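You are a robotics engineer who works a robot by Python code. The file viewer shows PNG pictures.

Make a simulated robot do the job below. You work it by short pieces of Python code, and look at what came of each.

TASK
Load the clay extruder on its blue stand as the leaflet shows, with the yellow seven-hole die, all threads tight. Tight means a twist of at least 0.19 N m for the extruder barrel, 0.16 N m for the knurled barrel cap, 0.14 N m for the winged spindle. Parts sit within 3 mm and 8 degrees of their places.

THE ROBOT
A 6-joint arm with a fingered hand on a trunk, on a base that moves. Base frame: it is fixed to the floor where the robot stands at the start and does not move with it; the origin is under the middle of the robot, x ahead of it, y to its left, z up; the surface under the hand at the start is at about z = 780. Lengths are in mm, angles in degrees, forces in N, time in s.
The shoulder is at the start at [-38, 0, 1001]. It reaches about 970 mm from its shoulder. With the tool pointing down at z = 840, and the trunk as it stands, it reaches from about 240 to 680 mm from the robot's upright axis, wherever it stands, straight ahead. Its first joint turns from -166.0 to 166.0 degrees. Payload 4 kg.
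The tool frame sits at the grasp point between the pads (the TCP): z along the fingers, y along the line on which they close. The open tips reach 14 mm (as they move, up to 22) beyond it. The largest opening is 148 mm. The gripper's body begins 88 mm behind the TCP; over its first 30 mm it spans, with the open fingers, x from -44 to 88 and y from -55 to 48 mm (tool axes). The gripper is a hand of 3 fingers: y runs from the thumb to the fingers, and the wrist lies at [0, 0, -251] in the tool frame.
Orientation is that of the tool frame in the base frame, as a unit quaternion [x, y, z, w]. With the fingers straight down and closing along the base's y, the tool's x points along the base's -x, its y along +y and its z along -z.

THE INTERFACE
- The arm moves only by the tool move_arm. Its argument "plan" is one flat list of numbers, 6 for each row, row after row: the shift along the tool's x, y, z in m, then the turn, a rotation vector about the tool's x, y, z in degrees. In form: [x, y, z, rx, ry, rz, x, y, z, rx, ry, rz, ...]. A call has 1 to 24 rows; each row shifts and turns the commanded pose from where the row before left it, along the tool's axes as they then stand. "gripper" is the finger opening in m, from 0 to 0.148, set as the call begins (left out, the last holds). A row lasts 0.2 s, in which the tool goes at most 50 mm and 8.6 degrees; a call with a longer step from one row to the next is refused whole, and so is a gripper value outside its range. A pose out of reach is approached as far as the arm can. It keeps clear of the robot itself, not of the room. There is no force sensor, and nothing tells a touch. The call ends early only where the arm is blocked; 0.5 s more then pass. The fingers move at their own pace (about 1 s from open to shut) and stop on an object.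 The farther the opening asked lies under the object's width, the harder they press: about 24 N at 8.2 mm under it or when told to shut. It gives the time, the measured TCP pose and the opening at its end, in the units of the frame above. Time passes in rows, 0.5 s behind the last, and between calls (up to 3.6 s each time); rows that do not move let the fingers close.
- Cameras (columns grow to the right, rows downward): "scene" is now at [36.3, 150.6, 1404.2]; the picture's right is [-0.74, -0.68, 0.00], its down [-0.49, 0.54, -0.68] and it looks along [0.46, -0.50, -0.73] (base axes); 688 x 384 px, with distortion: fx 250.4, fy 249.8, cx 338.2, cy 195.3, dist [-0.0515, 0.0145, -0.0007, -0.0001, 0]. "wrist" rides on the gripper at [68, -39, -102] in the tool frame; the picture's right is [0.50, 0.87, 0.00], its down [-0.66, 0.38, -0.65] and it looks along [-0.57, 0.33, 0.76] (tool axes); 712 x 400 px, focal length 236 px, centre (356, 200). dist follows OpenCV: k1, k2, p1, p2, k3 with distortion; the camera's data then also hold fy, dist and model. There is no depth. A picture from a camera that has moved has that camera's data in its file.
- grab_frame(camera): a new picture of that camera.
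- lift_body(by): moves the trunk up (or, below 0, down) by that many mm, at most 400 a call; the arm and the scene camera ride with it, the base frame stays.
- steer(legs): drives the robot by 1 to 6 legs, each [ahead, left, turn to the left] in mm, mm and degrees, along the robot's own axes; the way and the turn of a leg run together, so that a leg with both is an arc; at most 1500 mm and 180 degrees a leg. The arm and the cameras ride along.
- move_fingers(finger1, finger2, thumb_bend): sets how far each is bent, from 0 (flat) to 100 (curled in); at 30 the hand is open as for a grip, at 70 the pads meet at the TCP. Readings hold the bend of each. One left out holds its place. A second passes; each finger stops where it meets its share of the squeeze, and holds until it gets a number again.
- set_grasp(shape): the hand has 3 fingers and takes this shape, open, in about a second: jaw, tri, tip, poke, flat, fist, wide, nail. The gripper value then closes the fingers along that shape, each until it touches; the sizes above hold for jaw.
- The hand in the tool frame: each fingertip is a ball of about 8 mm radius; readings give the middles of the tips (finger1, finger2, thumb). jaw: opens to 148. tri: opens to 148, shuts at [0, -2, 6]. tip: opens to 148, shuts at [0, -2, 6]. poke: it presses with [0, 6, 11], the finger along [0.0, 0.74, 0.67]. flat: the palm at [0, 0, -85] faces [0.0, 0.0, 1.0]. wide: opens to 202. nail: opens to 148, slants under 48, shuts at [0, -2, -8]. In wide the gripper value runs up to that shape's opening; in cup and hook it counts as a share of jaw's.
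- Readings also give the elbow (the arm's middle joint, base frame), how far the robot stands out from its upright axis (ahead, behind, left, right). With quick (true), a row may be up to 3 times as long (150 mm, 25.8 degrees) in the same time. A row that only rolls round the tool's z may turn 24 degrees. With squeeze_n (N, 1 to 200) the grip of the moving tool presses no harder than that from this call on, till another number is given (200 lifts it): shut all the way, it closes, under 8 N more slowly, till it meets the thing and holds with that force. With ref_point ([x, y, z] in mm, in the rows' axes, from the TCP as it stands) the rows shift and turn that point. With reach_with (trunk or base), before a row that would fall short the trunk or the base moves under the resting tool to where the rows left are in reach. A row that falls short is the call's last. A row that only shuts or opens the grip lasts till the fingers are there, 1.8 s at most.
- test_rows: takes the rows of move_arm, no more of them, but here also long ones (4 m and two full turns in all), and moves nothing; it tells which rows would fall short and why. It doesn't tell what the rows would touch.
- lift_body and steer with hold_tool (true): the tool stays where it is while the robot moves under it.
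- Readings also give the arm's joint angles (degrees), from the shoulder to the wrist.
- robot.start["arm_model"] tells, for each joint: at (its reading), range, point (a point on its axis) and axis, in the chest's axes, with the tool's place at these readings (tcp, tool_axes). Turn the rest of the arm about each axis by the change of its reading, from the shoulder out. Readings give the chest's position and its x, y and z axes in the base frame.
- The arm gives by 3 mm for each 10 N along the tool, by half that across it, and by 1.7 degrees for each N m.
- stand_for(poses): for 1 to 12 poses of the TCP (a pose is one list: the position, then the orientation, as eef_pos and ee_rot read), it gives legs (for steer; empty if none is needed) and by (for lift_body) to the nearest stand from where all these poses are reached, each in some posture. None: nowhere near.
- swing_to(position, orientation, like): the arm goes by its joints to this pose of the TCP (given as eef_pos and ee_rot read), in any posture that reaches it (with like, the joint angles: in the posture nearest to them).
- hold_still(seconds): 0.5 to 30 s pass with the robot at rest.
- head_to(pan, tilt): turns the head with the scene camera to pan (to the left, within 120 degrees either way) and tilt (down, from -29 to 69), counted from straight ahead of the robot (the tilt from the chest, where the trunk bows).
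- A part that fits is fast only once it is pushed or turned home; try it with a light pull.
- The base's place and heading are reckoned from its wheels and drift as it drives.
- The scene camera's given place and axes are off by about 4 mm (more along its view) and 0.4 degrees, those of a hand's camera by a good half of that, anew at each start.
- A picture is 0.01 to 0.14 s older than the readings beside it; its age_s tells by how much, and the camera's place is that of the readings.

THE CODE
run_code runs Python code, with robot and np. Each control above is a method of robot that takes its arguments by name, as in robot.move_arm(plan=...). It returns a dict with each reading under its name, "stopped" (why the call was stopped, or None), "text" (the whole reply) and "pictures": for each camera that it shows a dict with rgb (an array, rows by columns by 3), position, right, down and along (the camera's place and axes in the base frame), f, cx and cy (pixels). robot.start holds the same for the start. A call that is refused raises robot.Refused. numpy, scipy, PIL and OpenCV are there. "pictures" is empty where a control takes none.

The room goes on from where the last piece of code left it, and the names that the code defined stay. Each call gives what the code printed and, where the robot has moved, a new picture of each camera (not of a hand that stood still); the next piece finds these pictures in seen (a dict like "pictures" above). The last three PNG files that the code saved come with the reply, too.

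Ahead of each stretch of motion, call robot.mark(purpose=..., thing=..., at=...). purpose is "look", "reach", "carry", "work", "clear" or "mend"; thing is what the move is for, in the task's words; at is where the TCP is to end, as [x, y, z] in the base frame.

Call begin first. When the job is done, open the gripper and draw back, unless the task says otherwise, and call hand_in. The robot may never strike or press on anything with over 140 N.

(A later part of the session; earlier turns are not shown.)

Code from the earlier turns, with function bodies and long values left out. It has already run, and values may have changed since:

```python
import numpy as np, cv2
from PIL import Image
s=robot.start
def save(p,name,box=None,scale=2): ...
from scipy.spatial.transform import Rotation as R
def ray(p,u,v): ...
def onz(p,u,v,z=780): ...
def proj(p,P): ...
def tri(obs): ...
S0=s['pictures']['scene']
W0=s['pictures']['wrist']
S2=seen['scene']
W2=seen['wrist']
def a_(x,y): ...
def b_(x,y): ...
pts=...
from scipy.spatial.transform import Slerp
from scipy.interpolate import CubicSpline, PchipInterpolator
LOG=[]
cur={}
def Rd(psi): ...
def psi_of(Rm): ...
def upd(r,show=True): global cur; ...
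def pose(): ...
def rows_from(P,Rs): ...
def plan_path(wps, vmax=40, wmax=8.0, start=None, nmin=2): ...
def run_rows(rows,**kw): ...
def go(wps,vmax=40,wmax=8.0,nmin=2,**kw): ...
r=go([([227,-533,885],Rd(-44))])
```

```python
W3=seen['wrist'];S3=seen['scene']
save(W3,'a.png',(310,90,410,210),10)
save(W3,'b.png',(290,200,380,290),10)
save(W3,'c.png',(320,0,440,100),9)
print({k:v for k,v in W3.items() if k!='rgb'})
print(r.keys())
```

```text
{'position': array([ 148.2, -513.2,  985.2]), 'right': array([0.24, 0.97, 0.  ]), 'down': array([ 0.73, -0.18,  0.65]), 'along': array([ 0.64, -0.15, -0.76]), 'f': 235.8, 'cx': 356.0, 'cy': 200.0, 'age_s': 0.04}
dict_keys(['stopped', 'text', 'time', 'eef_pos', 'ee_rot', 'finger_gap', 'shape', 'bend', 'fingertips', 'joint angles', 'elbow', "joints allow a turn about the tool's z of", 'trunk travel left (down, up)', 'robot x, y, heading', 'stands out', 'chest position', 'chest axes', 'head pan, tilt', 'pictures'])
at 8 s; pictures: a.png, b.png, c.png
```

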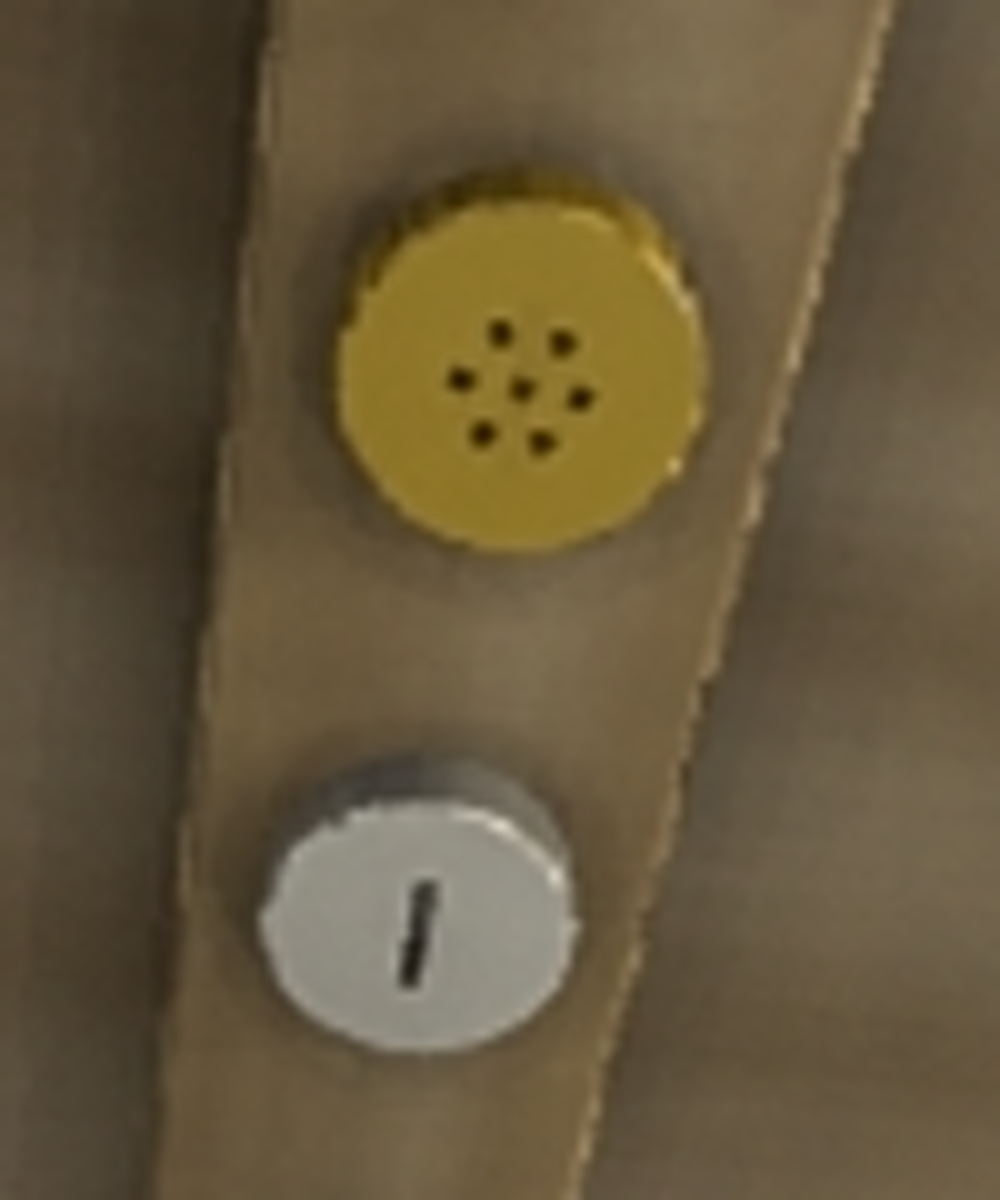

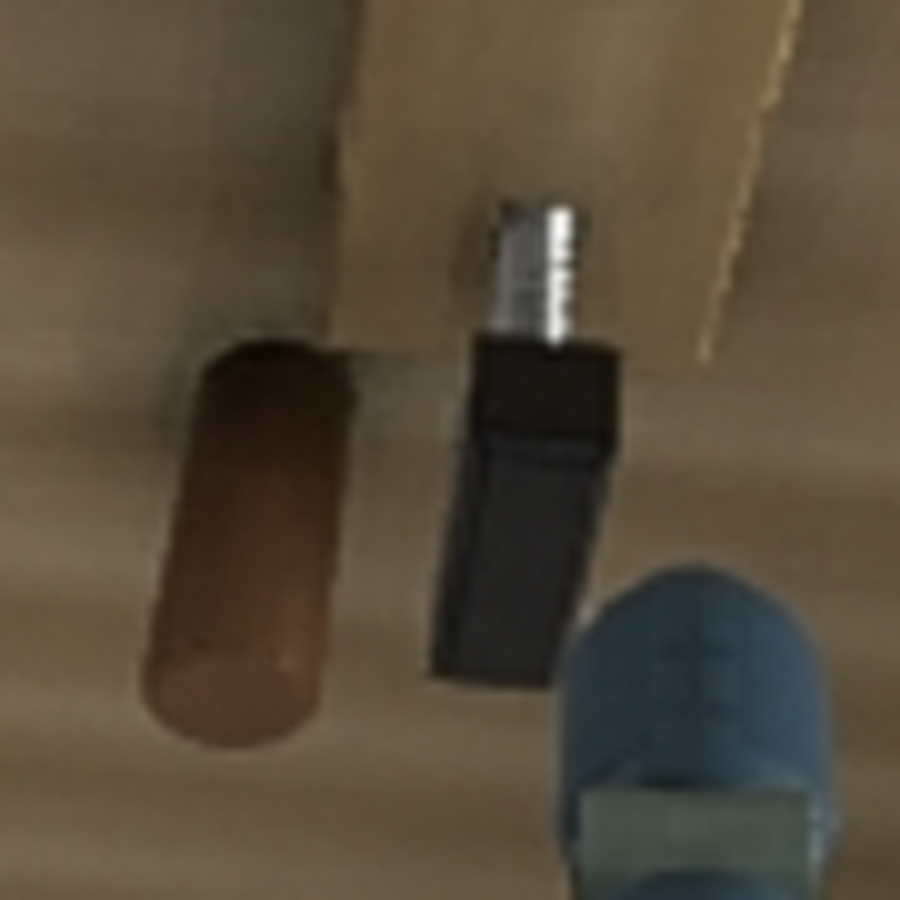

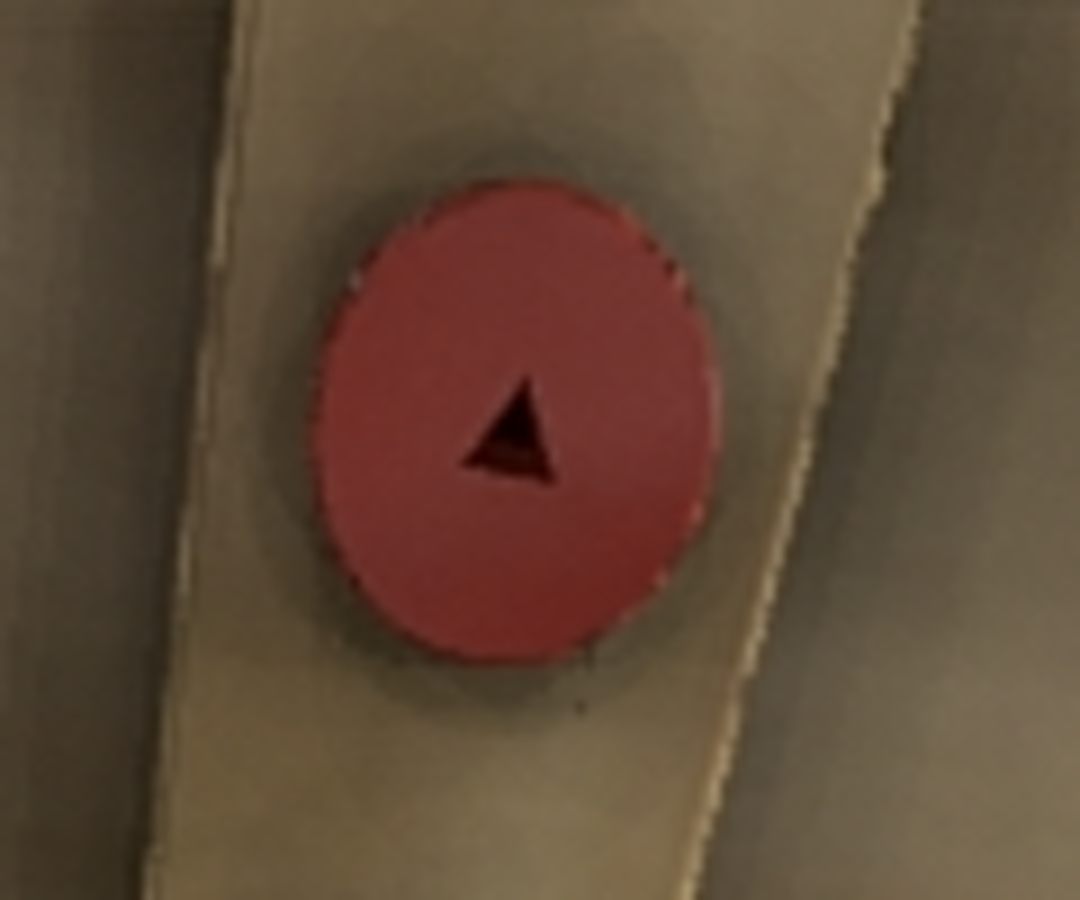

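```python
def px(p,box0,sc):
    return lambda x,y:(p,box0[0]+(x+.5)/sc-.5,box0[1]+(y+.5)/sc-.5)
c_=px(W3,(310,90),10);d_=px(W3,(290,200),10);e_=px(W3,(320,0),9)
for n,o in dict(yel=[c_(521,389),b_(222,538)],white=[c_(418,934),b_(230,683)],red=[e_(514,445),b_(211,367)],clay=[d_(232,692),b_(170,950)]).items():
    print(n,tri(o),tri(o+[pts[{'clay':'claytop'}.get(n,n)][0]]))
def P_(o,z): return onz(o[0],o[1],o[2],z)
for z in (802,804,806):
    print(z,'yel w',np.linalg.norm(P_(c_(335,372),z)-P_(c_(708,385),z)),'len',np.linalg.norm(P_(c_(530,199),z)-P_(c_(515,553),z)), P_(c_(521,389),z))
def zof(o,xy):
    p,d=ray(*o);t=((np.array(xy)-p[:2])@d[:2])/(d[:2]@d[:2]);return p[2]+t*d[2]
A=P_(c_(530,199),804);print('yel rim bottom',zof(c_(532,166),A[:2]))
A=P_(c_(425,802),804);print('white rim bottom',zof(c_(428,757),A[:2]))
print('rack w',[P_(c_(x,y),797) for x,y in((265,50),(885,50),(160,1150),(585,1150))])
print('clay w',np.linalg.norm(P_(d_(143,690),815)-P_(d_(322,695),815)))
print('wing',[P_(d_(x,y),839) for x,y in((470,432),(615,440),(430,680))])
```

```text
yel (array([ 221.66, -526.42,  817.81]), [array([-0.1,  0.3]), array([ 0. , -0.2])]) (array([ 225.94, -528.54,  809.01]), [array([-1.7,  1.2]), array([1.4, 0.8]), array([0.7, 0.2])])
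white (array([ 268.76, -546.76,  817.9 ]), [array([-0.3,  0.5]), array([ 0.1, -0.3])]) (array([ 274.69, -549.73,  808.9 ]), [array([-1.7,  0.3]), array([1.4, 0.8]), array([0.6, 0.2])])
red (array([ 174.65, -506.31,  818.07]), [array([0. , 0.2]), array([-0. , -0.1])]) (array([ 177.36, -507.35,  810.38]), [array([-1.6,  3.4]), array([1.5, 0.8]), array([1. , 0.2])])
clay (array([ 363.76, -616.34,  833.61]), [array([-0.2,  0.2]), array([ 0.1, -0.1])]) (array([ 375.34, -623.12,  822.72]), [array([-0.9, -1.7]), array([1.4, 1.5]), array([ 0.7, -0.1])])
802 yel w 30.288777810777553 len 30.0026799191607 [ 228.34 -527.55  802.  ]
804 yel w 29.95811429755954 len 29.675139745370767 [ 227.47 -527.39  804.  ]
806 yel w 29.627450784341423 len 29.347599571580812 [ 226.59 -527.24  806.  ]
yel rim bottom 796.9386465346037
white rim bottom 796.402628223273
rack w [array([ 199.55, -540.83,  797.  ]), array([ 210.83, -495.02,  797.  ]), array([ 304.49, -584.54,  797.  ]), array([ 315.46, -540.33,  797.  ])]
clay w 22.666263379561936
wing [array([ 319.54, -574.21,  839.  ]), array([ 324.13, -560.86,  839.  ]), array([ 358.96, -590.69,  839.  ])]
at 8 s; pictures: none, as the robot has not moved
```

```python
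np.set_printoptions(precision=3,suppress=True)
g=robot.grab_frame(camera='wrist');print(g['text']);print({k:v for k,v in g['pictures']['wrist'].items() if k!='rgb'})
print({k:v for k,v in W3.items() if k!='rgb'})
print({k:v for k,v in W2.items() if k!='rgb'})
for W,rr in((W0,s),(W2,dict(eef_pos=[197.8,-379.4,1107.5],ee_rot=[0.375, 0.927, -0.001, 0.0])),(W3,r)):
    Rm=R.from_quat(rr['ee_rot']);print(Rm.inv().apply(W['position']-np.array(rr['eef_pos'])),Rm.inv().apply(np.array([W['right'],W['down'],W['along']])).ravel())
print(P_(b_(222,538),804),P_(c_(521,389),804),P_(a_(748,337),804))
save(W3,'a.png',(380,200,560,330),6)
save(W3,'b.png',(470,0,712,230),5)
```

```text
taken
{'position': array([ 148.2, -513.2,  985.2]), 'right': array([0.238, 0.971, 0.003]), 'down': array([ 0.735, -0.182,  0.653]), 'along': array([ 0.635, -0.153, -0.757]), 'f': 235.8, 'cx': 356.0, 'cy': 200.0, 'age_s': 0.04}
{'position': array([ 148.2, -513.2,  985.2]), 'right': array([0.238, 0.971, 0.003]), 'down': array([ 0.735, -0.182,  0.653]), 'along': array([ 0.635, -0.153, -0.757]), 'f': 235.8, 'cx': 356.0, 'cy': 200.0, 'age_s': 0.04}
{'position': array([ 121. , -362.5, 1209.8]), 'right': array([ 0.241,  0.971, -0.001]), 'down': array([ 0.735, -0.182,  0.653]), 'along': array([ 0.634, -0.158, -0.757]), 'f': 235.8, 'cx': 356.0, 'cy': 200.0, 'age_s': 0.021}
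[  67.781  -40.665 -100.4  ] [ 0.498  0.867  0.001 -0.656  0.377 -0.654 -0.567  0.324  0.757]
[  66.873  -41.441 -102.274] [ 0.501  0.865 -0.001 -0.655  0.379 -0.654 -0.565  0.328  0.757]
[  67.988  -39.89  -102.4  ] [ 0.504  0.864 -0.003 -0.655  0.38  -0.653 -0.563  0.331  0.757]
[ 225.425 -532.337  804.   ] [ 227.467 -527.392  804.   ] [ 228.856 -533.842  804.   ]
at 8 s; pictures: a.png, b.png
```

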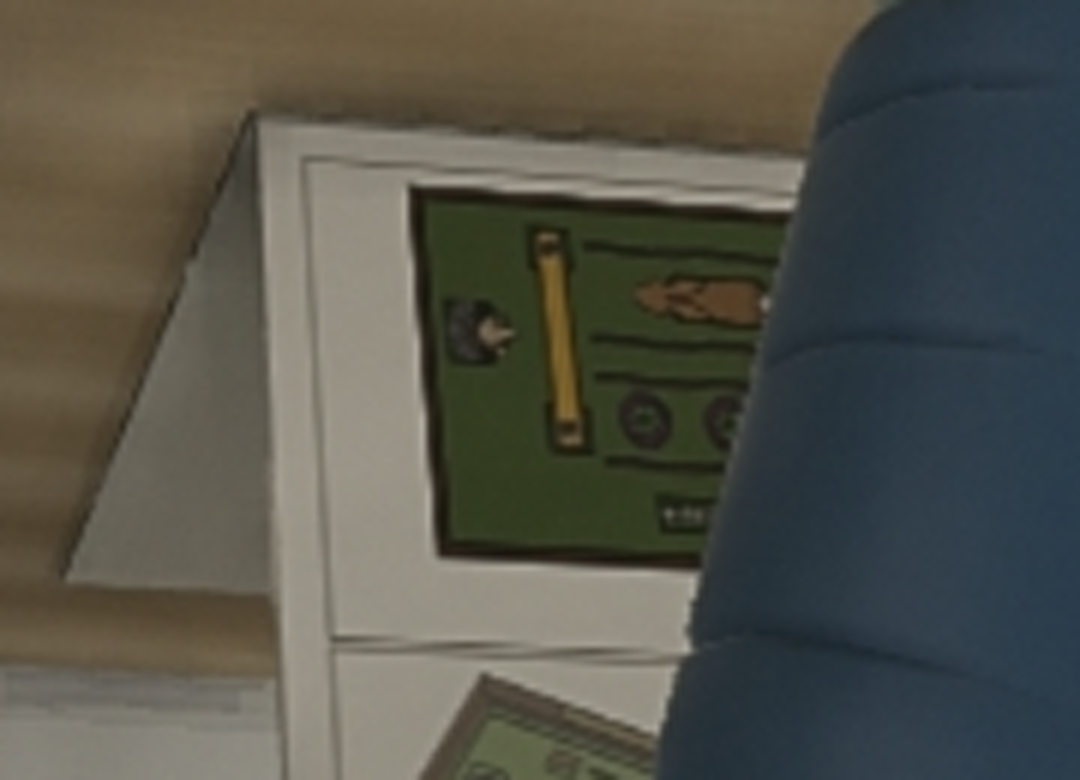

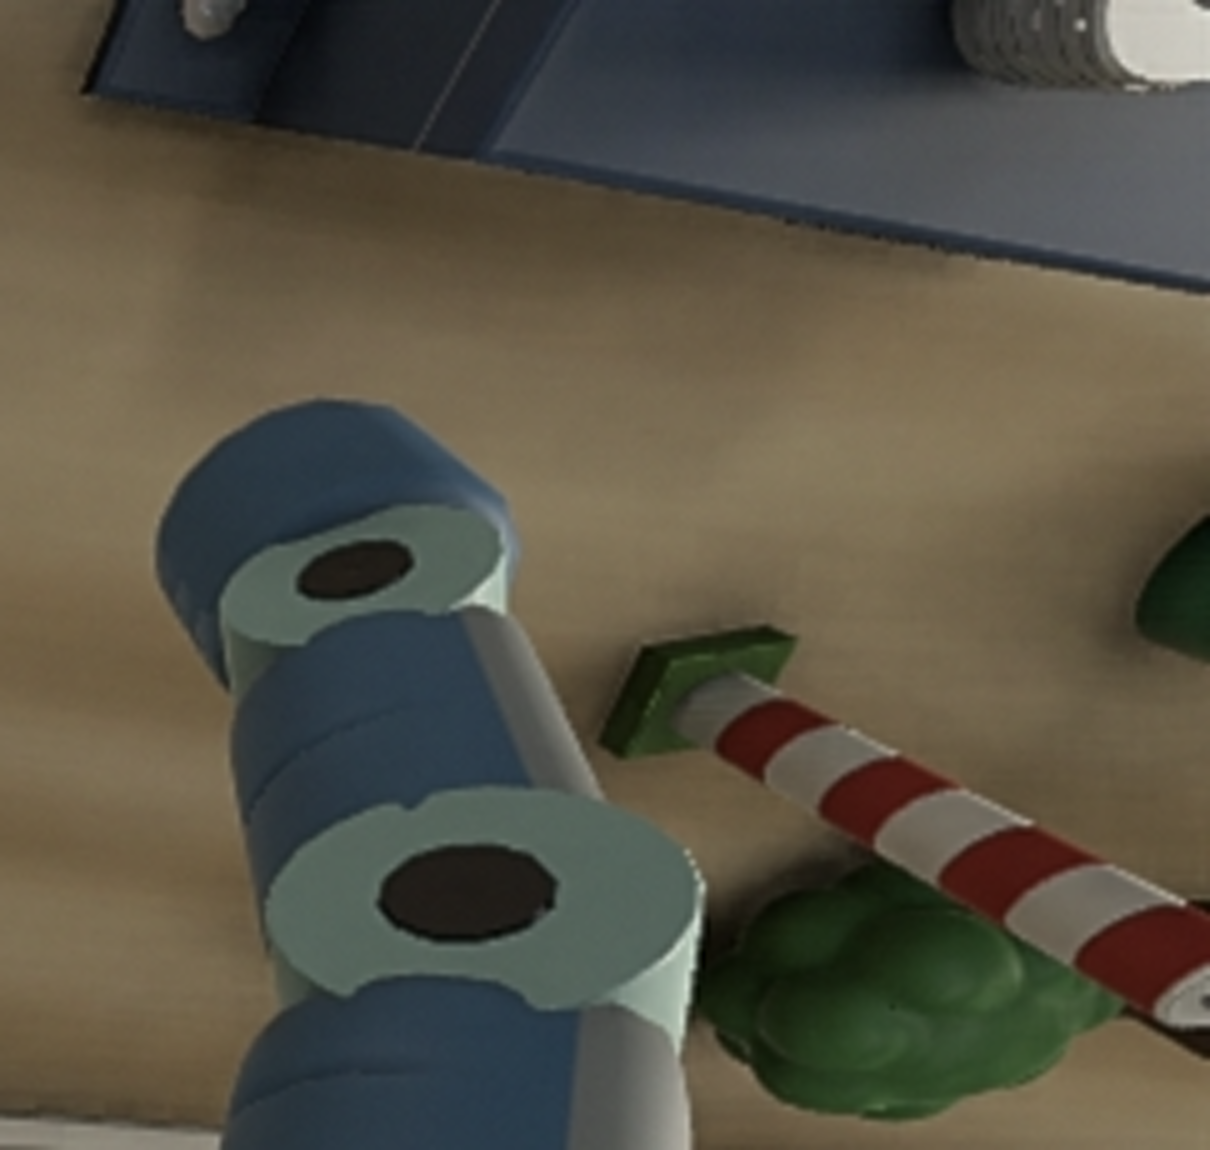

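```python
for S in (S2,S3): print(S['position'],S['right'],S['down'],S['along'])
print(np.abs(S2['rgb'][150:380,0:330].astype(float)-S3['rgb'][150:380,0:330]).mean())
print(cv2.phaseCorrelate(cv2.cvtColor(S2['rgb'][90:380,0:350],cv2.COLOR_RGB2GRAY).astype(np.float32),cv2.cvtColor(S3['rgb'][90:380,0:350],cv2.COLOR_RGB2GRAY).astype(np.float32)))
f_=px(W3,(380,200),6);h_=px(W3,(470,0),5)
print('raceBR',tri([f_(254,117),b_(487,822)]))
print('greenTL',tri([f_(409,186),b_(555,852)]))
print('greenBL',tri([f_(437,553),b_(543,1003)]))
print('footc',tri([h_(88,93),b_(467,297)]))
print('standc1',tri([h_(484,157),b_(528,341)]))
print('screw',tri([h_(208,12),b_(499,262)]))
print('polebase',tri([h_(620,755),b_(852,607)]),tri([h_(795,637),b_(904,540)]))
```

```text
[ 164.4   92.8 1399.9] [-0.913 -0.407  0.   ] [-0.312  0.7   -0.642] [ 0.261 -0.587 -0.767]
[ 164.4   92.6 1399.9] [-0.913 -0.407  0.   ] [-0.312  0.7   -0.642] [ 0.261 -0.586 -0.767]
2.7784936319718927
((-0.033424681418011915, 0.10210905696641248), 0.9922105524981464)
raceBR (array([ 362.395, -484.774,  788.218]), [array([-0.4,  0.7]), array([ 0.2, -0.4])])
greenTL (array([ 375.643, -458.458,  800.703]), [array([-0.4,  0.7]), array([ 0.2, -0.4])])
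greenBL (array([ 407.1 , -469.73,  858.11]), [array([-0.3,  0.4]), array([ 0.2, -0.2])])
footc (array([ 179.873, -430.635,  788.161]), [array([0. , 0.4]), array([-0. , -0.2])])
standc1 (array([ 187.705, -409.819,  835.43 ]), [array([-0.1,  0.4]), array([-0. , -0.1])])
screw (array([ 173.808, -417.764,  790.426]), [array([ 0.1, -1. ]), array([0.1, 0.4])])
polebase (array([ 305.14 , -326.46 ,  792.512]), [array([-0.4,  0.9]), array([ 0.1, -0.5])]) (array([ 286.306, -306.077,  792.221]), [array([-0.1,  0.2]), array([ 0. , -0.1])])
at 8 s; pictures: none, as the robot has not moved
```

```python
LOG.append(dict(cur,pictures=seen))
VIEWS={'W2':W2,'W3':W3}
robot.mark(purpose="reach",thing="yellow seven-hole die",at=[226,-529,848])
r=go([([226,-529,848],Rd(-44))],vmax=12,gripper=0.046)
```

```text
t 9.0 pos [227.5, -528.5, 847.8] psi -44.05 zax [-0.0008, -0.0019, -1.0] gap 88.7 j [22.5, 34.7, 0.0, 74.6, 4.9, 60.4, -114.6] stop None # 0
   tips [[39.6, 22.5, 6.0], [-40.0, 23.0, 6.2], [0.1, -54.8, 6.4]] bend [49.0, 49.0, 43.0]
at 9 s; pictures: scene, wrist
```

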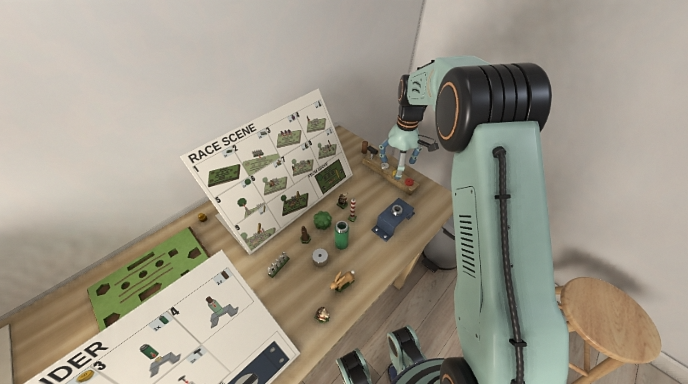

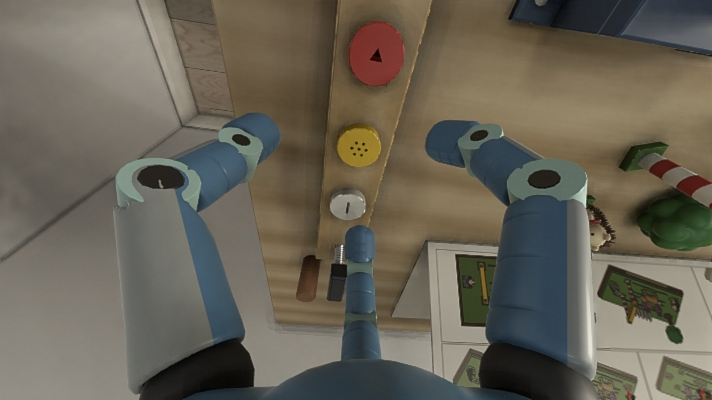

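```python
W4m=seen['wrist']
def still(name=None,t=0.5):
    rr=upd(robot.hold_still(seconds=t))
    W=robot.grab_frame(camera='wrist')['pictures']['wrist']
    W['rd']={k:v for k,v in rr.items() if k not in('text','pictures')}
    if name: VIEWS[name]=W
    print('   cam',W['position'],W['right'],W['along'])
    return W
W4=still('W4')
print(W4m['position'],W4m['right'],W4m['along'])
save(W4,'a.png',None,2)
save(W4,'b.png',(270,100,450,250),8)
```

```text
t 10.1 pos [227.5, -528.7, 848.0] psi -44.05 zax [-0.0008, -0.0019, -1.0] gap 45.0 j [22.5, 34.7, 0.0, 74.6, 5.0, 60.3, -114.6] stop None # 0
   tips [[23.6, 14.5, 4.4], [-24.4, 15.3, 4.5], [0.4, -31.1, 5.5]] bend [60.0, 60.0, 57.0]
   cam [ 150.1 -511.4  951.2] [0.241 0.971 0.001] [ 0.634 -0.157 -0.757]
[ 150.1 -511.3  951.1] [0.241 0.971 0.001] [ 0.634 -0.156 -0.757]
at 10 s; pictures: scene, wrist, a.png, b.png
```

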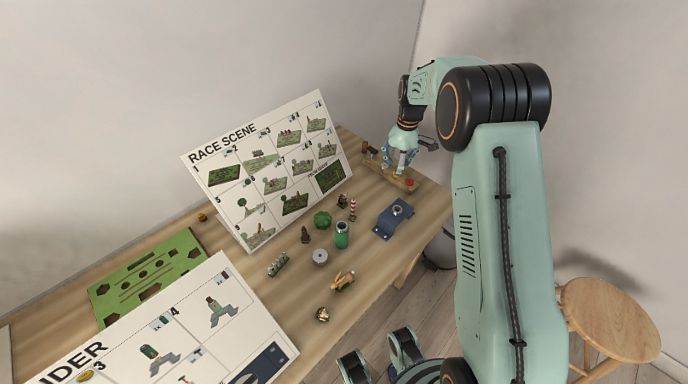

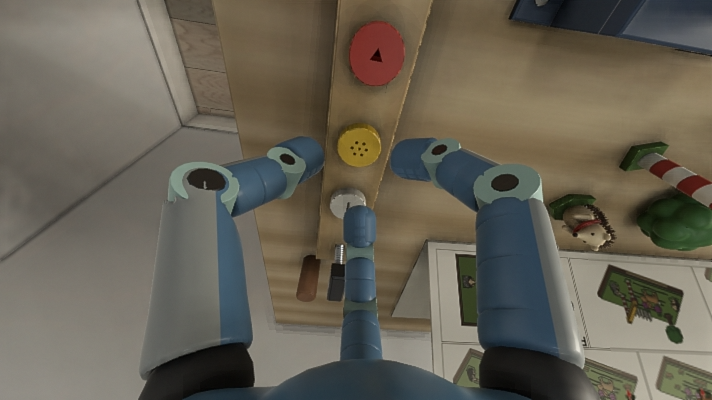

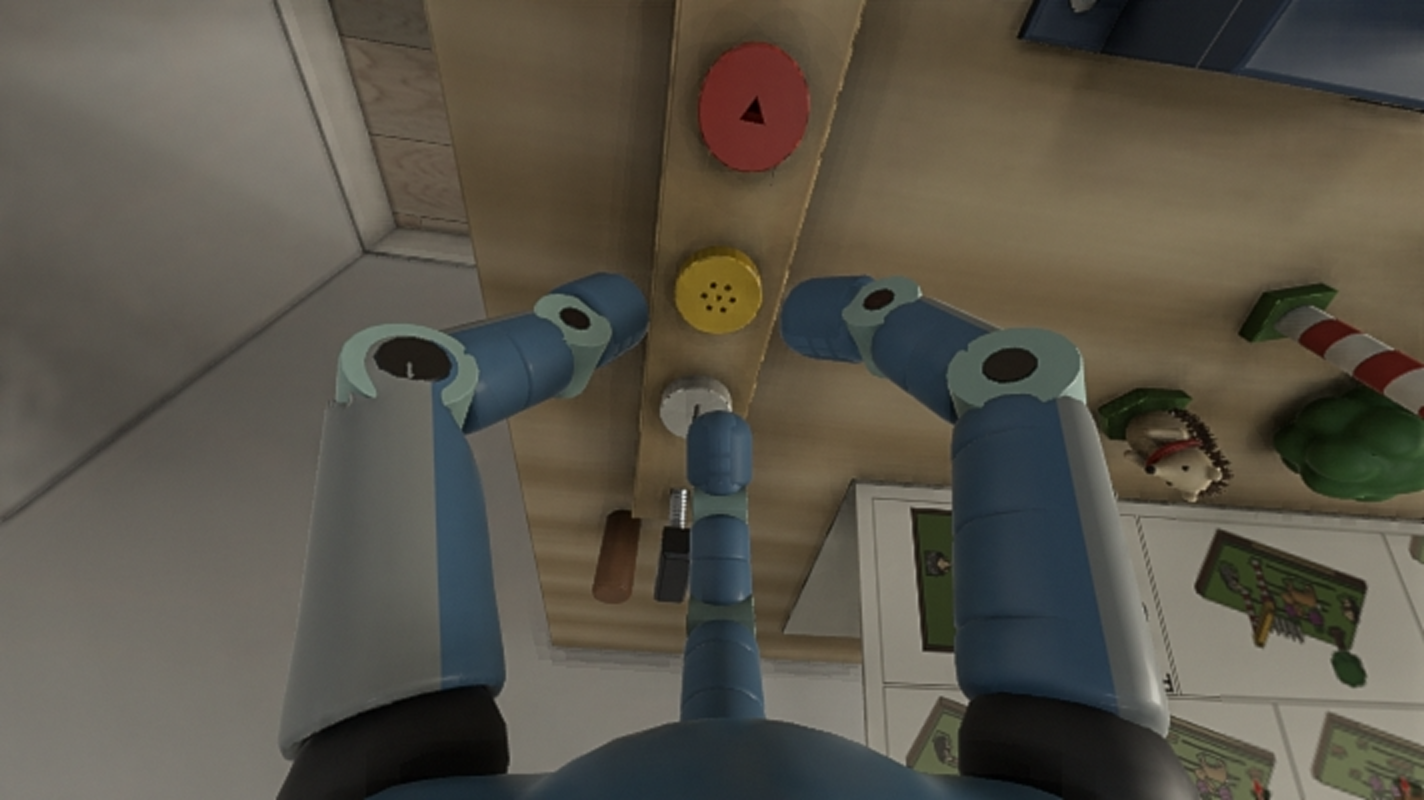

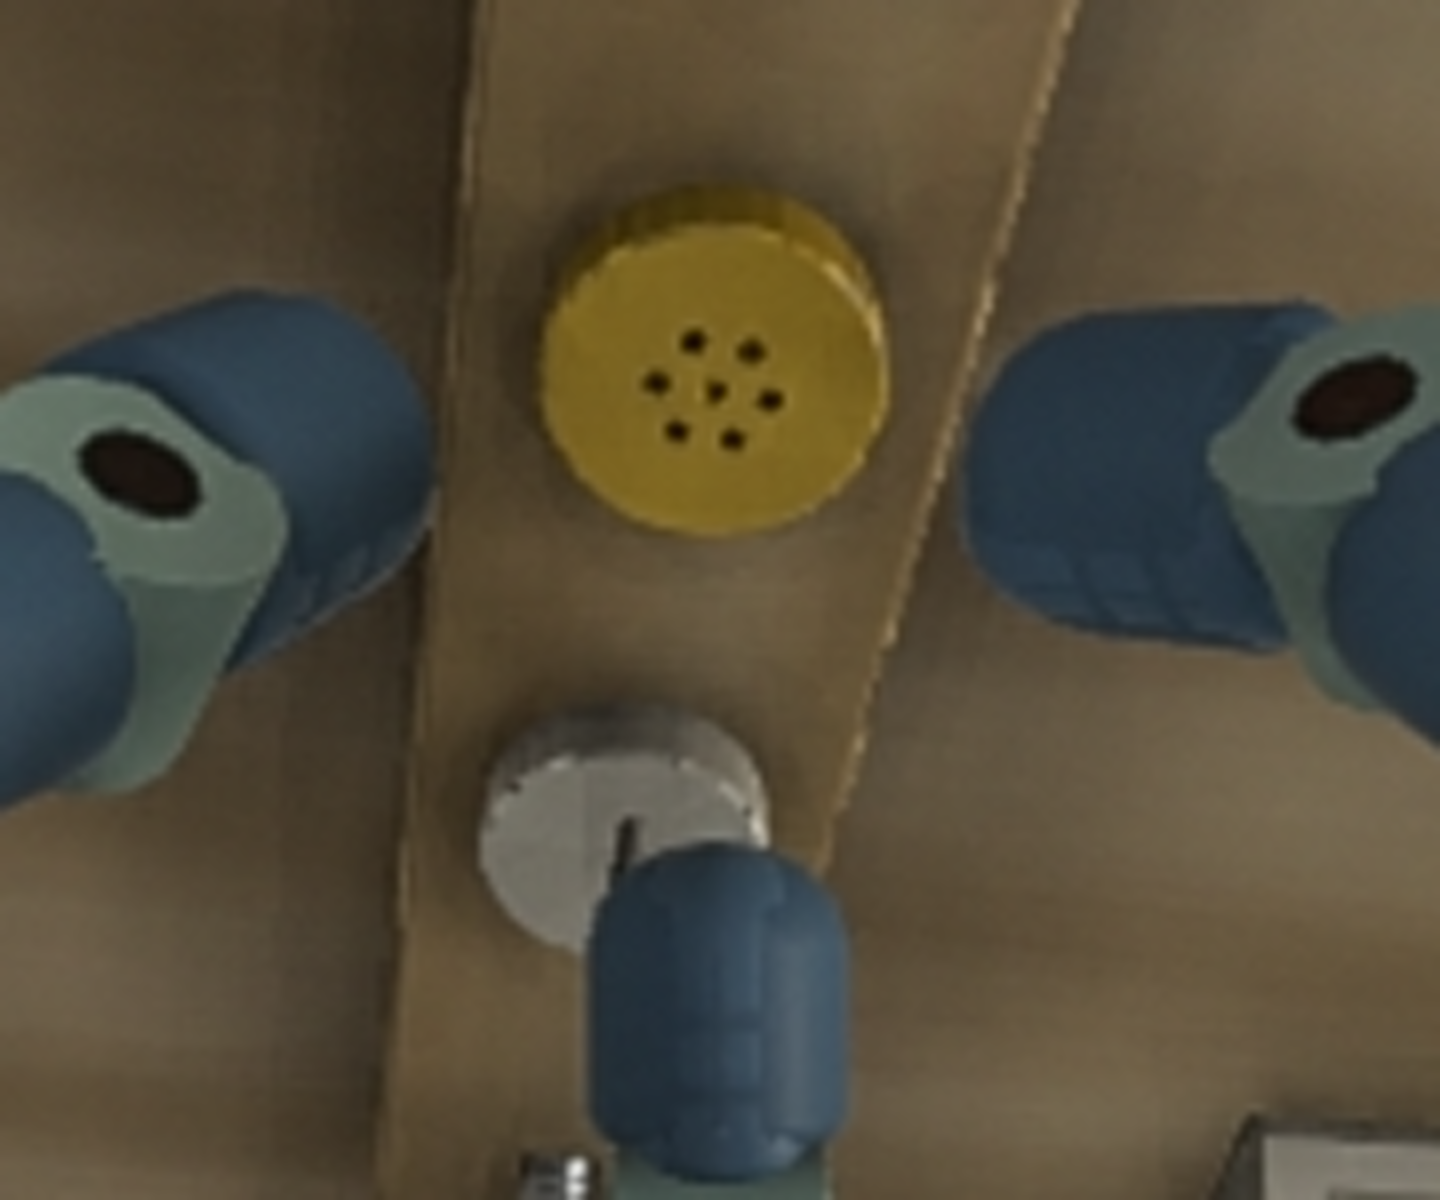

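```python
from scipy.optimize import least_squares
import scipy.sparse as sps
W2['rd']=dict(eef_pos=[197.8,-379.4,1107.5],ee_rot=[0.375, 0.927, -0.001, 0.0])
W3['rd']=dict(eef_pos=[224.8,-531.8,882.8],ee_rot=[0.375, 0.927, 0.0, 0.0])
def camR(W):
    M=np.array([W['right'],W['down'],W['along']]).T
    return R.from_matrix(M)
sift=cv2.SIFT_create(contrastThreshold=0.015)
def feats(W):
    if 'kp' not in W:
        g=cv2.cvtColor(W['rgb'],cv2.COLOR_RGB2GRAY)
        g=cv2.resize(g,None,fx=2,fy=2,interpolation=cv2.INTER_CUBIC)
        k,d=sift.detectAndCompute(g,None)
        W['kp']=(np.array([p.pt for p in k])-0.25+.5)/2-.5;W['des']=d;W['ks']=np.array([p.size for p in k])/2
    return W['kp'],W['des']
def match(A,B,tol=2.5):
    ka,da=feats(A);kb,db=feats(B)
    out=[]
    for m,n in cv2.BFMatcher().knnMatch(da,db,k=2):
        if m.distance>0.8*n.distance: continue
        if max(A['ks'][m.queryIdx],B['ks'][m.trainIdx])>10: continue
        a,b=ka[m.queryIdx],kb[m.trainIdx]
        if np.linalg.norm(a-b)<1.5: continue
        try: X,e=tri([(A,*a),(B,*b)])
        except Exception: continue
        if np.abs(e).max()<tol and 740<X[2]<1070 and np.linalg.norm(X-A['position'])>120 and (X-A['position'])@A['along']>0: out.append((m.queryIdx,m.trainIdx,X))
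    return out
for a,b in(('W2','W3'),('W3','W4'),('W2','W4')):
    m=match(VIEWS[a],VIEWS[b]);print(a,b,len(m))
i_=px(W4,(270,100),8)
print(tri([c_(521,389),i_(715,391)]),tri([b_(222,538),i_(715,391)]))
print('scale', np.linalg.norm(np.subtract(c_(460,380)[1:],c_(581,398)[1:])), np.linalg.norm(np.subtract(i_(655,383)[1:],i_(770,399)[1:])))
print(proj(W4,[np.array(cur['eef_pos'])+pose()[1].apply(t) for t in cur['fingertips']]))
```

```text
W2 W3 73
W3 W4 239
W2 W4 38
(array([ 223.042, -526.997,  813.732]), [array([-0.5, -0.1]), array([0.6, 0.1])]) (array([ 222.282, -527.367,  815.334]), [array([ 0.1, -0.2]), array([-0.2,  0.4])])
scale 12.233151678941905 14.5134635769688
[[405.403 161.704]
 [360.251 217.751]
 [308.391 156.112]]
at 10 s; pictures: none, as the robot has not moved
```

```python
# nominal hand-camera mount
XP=np.array([68.,-39.,-102.])
_al=np.array([-0.5665,0.327,0.7565]);_al/=np.linalg.norm(_al)
_ri=np.array([0.5,0.866,0.]);_ri-=_al*(_ri@_al);_ri/=np.linalg.norm(_ri)
XR=R.from_matrix(np.array([_ri,np.cross(_al,_ri),_al]).T)
MATCH={}
def tracks(names,pairs=None):
    par={}
    def find(x):
        while par.setdefault(x,x)!=x: x=par[x]
        return x
    for i,a in enumerate(names):
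        for b in names[i+1:]:
            if (a,b) not in MATCH: MATCH[(a,b)]=match(VIEWS[a],VIEWS[b])
            for qa,qb,X in MATCH[(a,b)]: par[find((a,qa))]=find((b,qb))
    G={}
    for x in list(par): G.setdefault(find(x),[]).append(x)
    T=[]
    for g in G.values():
        if len(set(n for n,_ in g))!=len(g): continue
        T.append([(n,*VIEWS[n]['kp'][k]) for n,k in g])
    return T
MAN={}
def man(name,view,o): MAN.setdefault(name,{})[view]=(o[1],o[2]) if len(o)==3 else tuple(o)
def BA(names,verbose=True,extra=None):
    T=[];X0=[]
    for t in tracks(names):
        X,e=tri([(VIEWS[n],u,v) for n,u,v in t])
        if np.abs(e).max()<4 and 730<X[2]<1080: T.append(t);X0.append(X)
    mk=[]
    for k,d in MAN.items():
        t=[(n,*d[n]) for n in d if n in names]
        if len(t)>=2:
            mk.append((k,len(T)));T.append(t);X0.append(tri([(VIEWS[n],u,v) for n,u,v in t])[0])
    nv=len(names);idx={n:i for i,n in enumerate(names)}
    vi=np.array([idx[o[0]] for t in T for o in t]);pi=np.array([j for j,t in enumerate(T) for o in t]);uv=np.array([o[1:] for t in T for o in t])
    Pe=np.array([VIEWS[n]['rd']['eef_pos'] for n in names]);Re=R.from_quat([VIEWS[n]['rd']['ee_rot'] for n in names])
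    Pc=np.array([VIEWS[n]['position'] for n in names]);Rc=R.concatenate([camR(VIEWS[n]) for n in names])
    def unpack(x):
        v=x[:6*nv].reshape(nv,6);P=Pe+v[:,:3];Q=Re*R.from_rotvec(v[:,3:],degrees=True)
        e=x[6*nv:6*nv+12]
        return P,Q,e,x[6*nv+12:].reshape(-1,3)
    def cams(P,Q,e): return P+Q.apply(XP+e[:3]),Q*XR*R.from_rotvec(e[3:6],degrees=True)
    def res(x):
        P,Q,e,X=unpack(x);C,CR=cams(P,Q,e)
        c=np.einsum('nji,nj->ni',CR.as_matrix()[vi],X[pi]-C[vi])
        d=(c[:,:2]/c[:,2:]*235.8+[356,200]+PP-uv)/0.25
        nn=np.linalg.norm(d,axis=1,keepdims=True)+1e-9
        d=d*np.sqrt(2.25*np.log1p(nn**2/2.25))/nn
        Cg,CRg=cams(P,Q,e[6:])
        v=x[:6*nv].reshape(nv,6)
        pr=np.c_[v[:,:3]/0.8,v[:,3:]/0.12,(Cg-Pc)/0.8,(CRg.inv()*Rc).as_rotvec(degrees=True)/0.12]
        return np.r_[d.ravel(),pr.ravel(),(e[:3]-e[6:9])/1.8,(e[3:6]-e[9:12])/0.2,e[6:9]/1.0,e[9:]/0.2]
    no=len(vi);N=6*nv+12+3*len(T);S=sps.lil_matrix((2*no+12*nv+12,N),dtype=int)
    for k in range(no):
        S[2*k:2*k+2,6*vi[k]:6*vi[k]+6]=1;S[2*k:2*k+2,6*nv:6*nv+6]=1;S[2*k:2*k+2,6*nv+12+3*pi[k]:6*nv+15+3*pi[k]]=1
    for i in range(nv): S[2*no+12*i:2*no+12*i+12,6*i:6*i+6]=1;S[2*no+12*i:2*no+12*i+12,6*nv+6:6*nv+12]=1
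    S[-12:,6*nv:6*nv+12]=1
    x=np.r_[np.zeros(6*nv+12),np.ravel(X0)]
    from scipy.optimize._numdiff import approx_derivative,group_columns
    from scipy.sparse.linalg import spsolve
    S=S.tocsr();gr=group_columns(S);lam=1e-3;f=res(x)
    for it in range(60):
        J=approx_derivative(res,x,method='2-point',abs_step=1e-5,f0=f,sparsity=(S,gr));H=(J.T@J).tocsc();gv=J.T@f
        for _ in range(8):
            dx=spsolve(H+lam*sps.diags(H.diagonal()*1e-2+1e-4),-gv);f2=res(x+dx)
            if f2@f2<f@f: break
            lam*=5
        else: break
        dc=f@f-f2@f2;x=x+dx;f=f2;lam=max(lam/5,1e-7)
        if dc<1e-3: break
    P,Q,e,X=unpack(x);C,CR=cams(P,Q,e)
    for i,n in enumerate(names):
        M=CR[i].as_matrix()
        REF[n]=dict(rgb=VIEWS[n]['rgb'],position=C[i],right=M[:,0],down=M[:,1],along=M[:,2],f=235.8,cx=356+PP[0],cy=200+PP[1],P=P[i],Q=Q[i])
        if verbose: print(n,'P',P[i].round(2),'d',(P[i]-Pe[i]).round(2),'psi %.2f'%psi_of(Q[i]),'tilt',np.degrees(Q[i].apply([0,0,1])[:2]).round(2),'n',(vi==i).sum())
    if verbose:
        print('ext',e[:6].round(2),'given',e[6:].round(2),'pts',len(T),'med err px',np.median(np.linalg.norm(f[:2*no].reshape(-1,2),axis=1))*.25,'prior chi2',(f[2*no:]**2).sum(),len(f)-2*no)
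        for k,j in mk: print(' ',k,X[j].round(2))
    return dict(e=e,X=X,man={k:X[j] for k,j in mk})
REF={};PP=np.array([-0.5,-0.5])
man('yel','W2',b_(222,538));man('yel','W3',c_(521,389));man('yel','W4',i_(715,391))
man('raceBR','W2',b_(487,822));man('raceBR','W3',f_(254,117));man('raceBR','W4',i_(1255,1122))
for pp in (0,-0.5):
    PP=np.array([pp,pp]);B=BA(['W2','W3','W4'])
print(np.histogram(B['X'][:,2],bins=np.arange(770,830,3)))
```

```text
W2 P [ 197.45 -380.15 1107.43] d [-0.35 -0.75 -0.07] psi -44.06 tilt [-0.07 -0.2 ] n 92
W3 P [ 225.03 -531.4   882.45] d [ 0.23  0.4  -0.35] psi -44.02 tilt [-0.02  0.14] n 281
W4 P [ 227.18 -529.11  848.7 ] d [-0.32 -0.41  0.7 ] psi -44.01 tilt [ 0.01 -0.08] n 253
ext [-0.33 -1.33 -0.42  0.15  0.09  0.01] given [-0.33 -1.34 -0.43  0.05  0.15 -0.03] pts 300 med err px 0.06228968415130166 prior chi2 12.27087632202304 48
  yel [ 221.16 -526.69  817.15]
  raceBR [ 362.63 -485.05  785.77]
W2 P [ 197.36 -380.19 1107.43] d [-0.44 -0.79 -0.07] psi -44.06 tilt [-0.08 -0.21] n 92
W3 P [ 225.06 -531.4   882.45] d [ 0.26  0.4  -0.35] psi -44.02 tilt [-0.02  0.14] n 281
W4 P [ 227.24 -529.08  848.69] d [-0.26 -0.38  0.69] psi -44.01 tilt [ 0.02 -0.08] n 253
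ext [-0.33 -1.33 -0.42  0.2   0.04  0.02] given [-0.33 -1.34 -0.43  0.05  0.15 -0.03] pts 300 med err px 0.06234924269606957 prior chi2 13.16805179286504 48
  yel [ 221.51 -526.52  817.08]
  raceBR [ 363.38 -484.73  785.71]
(array([ 0,  0,  0,  4, 11, 17,  6,  3,  3, 13,  6,  2,  4,  8,  2,  7, 13,
       13, 11]), array([770, 773, 776, 779, 782, 785, 788, 791, 794, 797, 800, 803, 806,
       809, 812, 815, 818, 821, 824, 827]))
at 10 s; pictures: none, as the robot has not moved
```

```python
PP=np.array([-0.5,-0.5])
CMD=dict(R=Rd(-44))
def mv(dp,vmax=12,via=None,nmin=2,**kw):
    # relative move in base axes, orientation kept (taken as commanded)
    p0=np.zeros(3);wps=[(np.array(v,float),CMD['R']) for v in (via or [])]+[(np.array(dp,float),CMD['R'])]
    return run_rows(plan_path(wps,vmax,start=(p0,CMD['R']),nmin=nmin),**kw)
robot.mark(purpose="reach",thing="yellow seven-hole die",at=[222.2,-525.7,824.5])
d=np.array([222.2,-525.7,824.7])-REF['W4']['P']
r=mv(d,vmax=6,via=[[d[0],d[1],-12]],gripper=0.039)
W5=still('W5')
save(W5,'b.png',(270,110,450,260),8)
```

```text
t 11.4 pos [224.3, -527.1, 825.1] psi -44.05 zax [-0.0008, -0.0019, -1.0] gap 38.1 j [22.6, 35.7, 0.0, 76.8, 5.2, 57.1, -115.0] stop None # 0
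   tips [[23.1, 13.8, 5.8], [-22.9, 12.9, 6.2], [-0.4, -27.1, 6.6]] bend [60.0, 60.0, 60.0]
t 11.9 pos [224.3, -527.1, 825.4] psi -44.05 zax [-0.0008, -0.0019, -1.0] gap 38.1 j [22.6, 35.7, 0.0, 76.8, 5.1, 57.1, -115.0] stop None # 0
   tips [[23.1, 13.8, 5.8], [-22.9, 12.9, 6.2], [-0.4, -27.1, 6.6]] bend [60.0, 60.0, 60.0]
   cam [ 146.3 -509.3  927.3] [ 0.241  0.971 -0.   ] [ 0.634 -0.158 -0.757]
at 12 s; pictures: scene, wrist, b.png
```

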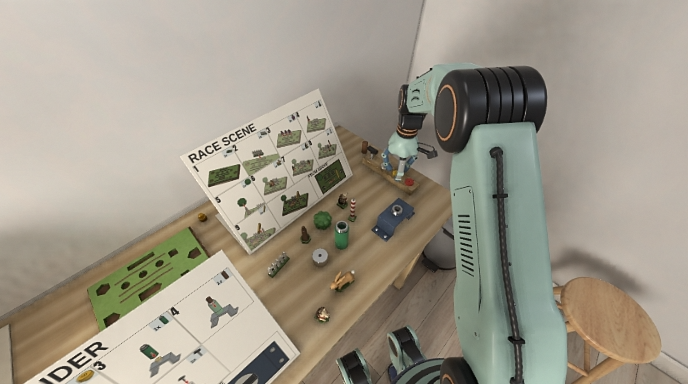

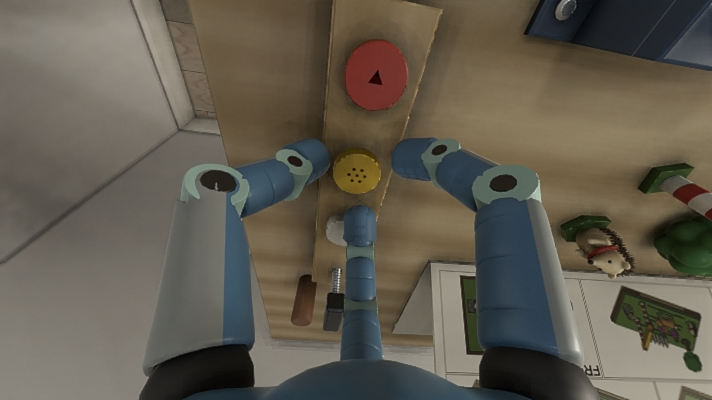

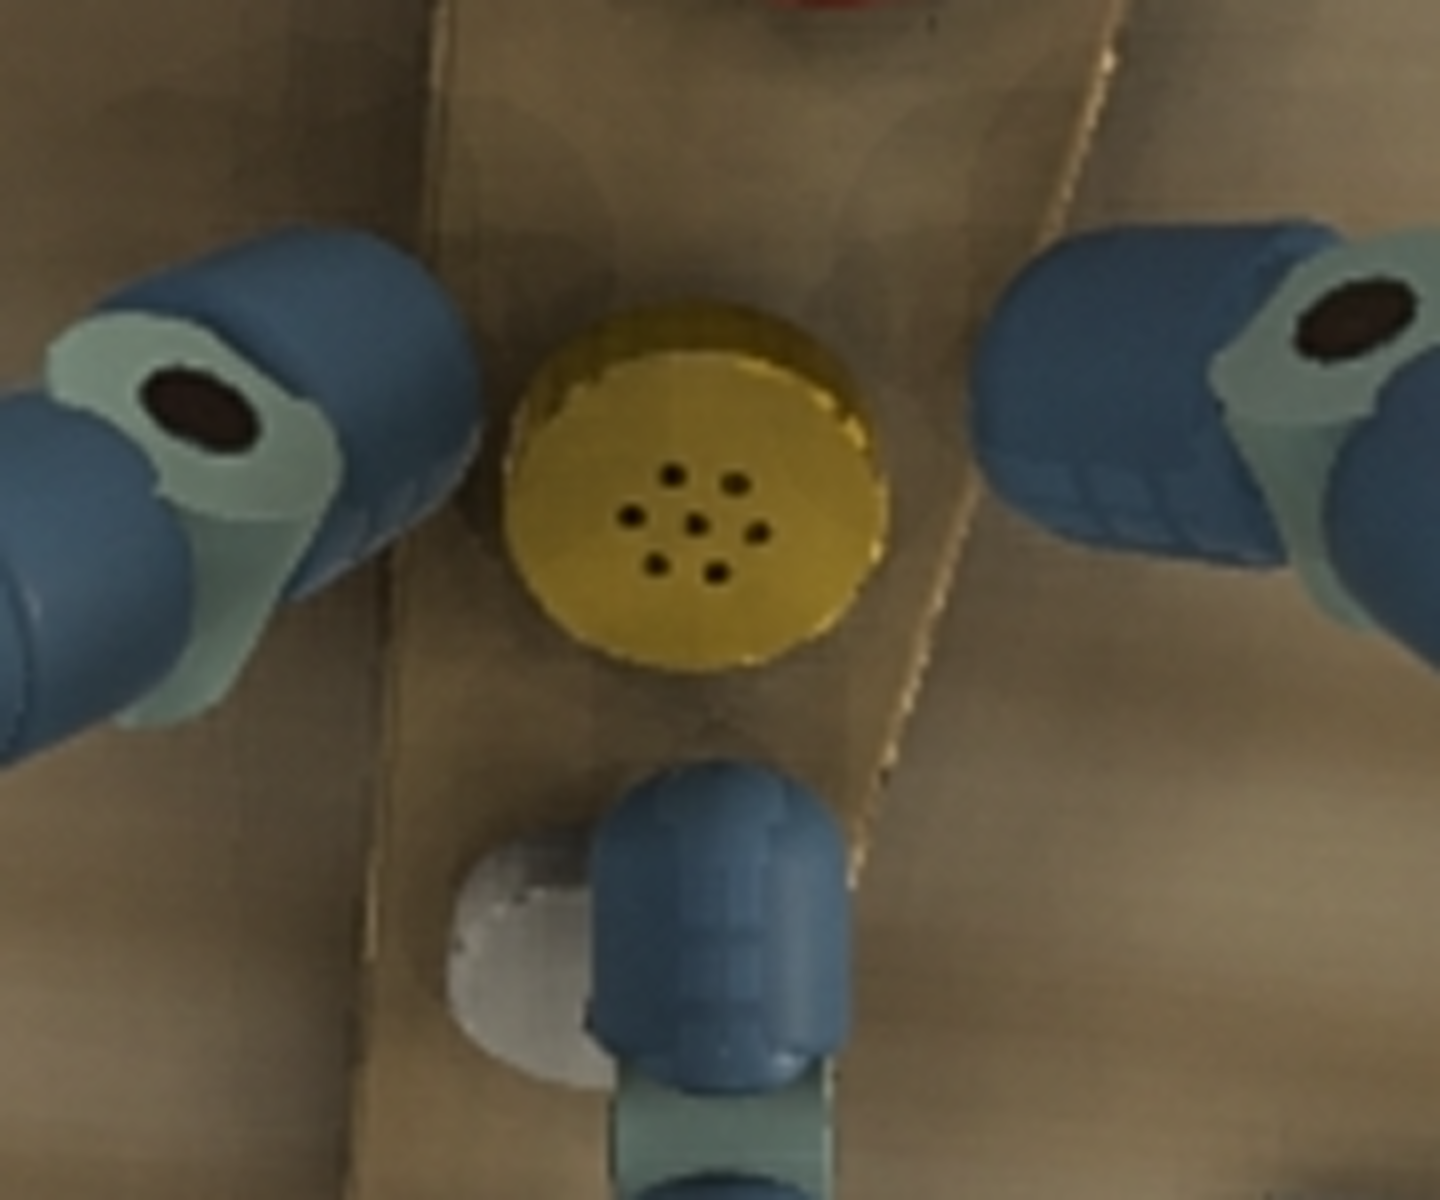

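```python
j_=px(W5,(270,110),8)
man('yel','W5',j_(695,524))
B=BA(['W2','W3','W4','W5'])
V=REF['W5'];Y=B['man']['yel']
print('die in tool',V['Q'].inv().apply(Y-V['P']))
def circ(c,rad,n=72,ax=None):
    a=np.linspace(0,2*np.pi,n+1);c=np.array(c,float)
    d=np.c_[np.cos(a),np.sin(a),0*a]*rad
    return c+(d if ax is None else ax.apply(d))
def overlay(V,curves,name,box,sc=8,gain=1.0):
    im=np.clip(V['rgb'][box[1]:box[3],box[0]:box[2]]*gain,0,255).astype(np.uint8)
    im=cv2.resize(im,None,fx=sc,fy=sc,interpolation=cv2.INTER_CUBIC)
    cols=[(255,0,0),(0,255,255),(255,0,255),(0,255,0),(255,255,0),(255,128,0)]
    for i,cv in enumerate(curves):
        q=(proj(V,cv)-[box[0],box[1]]+.5)*sc-.5
        for p in q: cv2.circle(im,(int(round(p[0]*4)),int(round(p[1]*4))),6,cols[i%6],-1,cv2.LINE_AA,2)
    Image.fromarray(im).save(name)
def ball(V,c,rad):
    d=np.array(c)-V['position'];d/=np.linalg.norm(d)
    ax=R.align_vectors([d],[[0,0,1]])[0];return circ(c,rad,36,ax)
tips=[V['P']+V['Q'].apply(t) for t in cur['fingertips']]
overlay(V,[circ(Y,14),circ(Y-[0,0,7],14)]+[ball(V,t,8) for t in tips],'b.png',(280,120,440,250))
print(np.histogram(B['X'][:,2],bins=np.arange(778,824,2)))
```

```text
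W2 P [ 197.49 -380.09 1107.52] d [-0.31 -0.69  0.02] psi -44.05 tilt [-0.08 -0.19] n 97
W3 P [ 225.39 -531.67  882.24] d [ 0.59  0.13 -0.56] psi -44.03 tilt [-0.03  0.12] n 327
W4 P [ 227.55 -529.35  848.5 ] d [ 0.05 -0.65  0.5 ] psi -44.03 tilt [-0.  -0.1] n 416
W5 P [ 223.36 -526.71  825.66] d [-0.94  0.39  0.26] psi -44.02 tilt [-0.01 -0.09] n 309
ext [-0.18 -1.55 -0.33  0.14  0.03 -0.  ] given [-0.2  -1.58 -0.32  0.04  0.14 -0.03] pts 511 med err px 0.07475191706246175 prior chi2 17.382881899246446 60
  yel [ 222.09 -527.04  816.  ]
  raceBR [ 364.19 -485.14  785.03]
die in tool [ 0.7   -1.111  9.664]
(array([ 3,  6, 13, 15, 12,  6, 11,  7,  7,  6,  8,  9,  4,  6,  6, 12,  9,
        5, 16, 11, 18, 23]), array([778, 780, 782, 784, 786, 788, 790, 792, 794, 796, 798, 800, 802,
       804, 806, 808, 810, 812, 814, 816, 818, 820, 822]))
at 12 s; pictures: b.png
```

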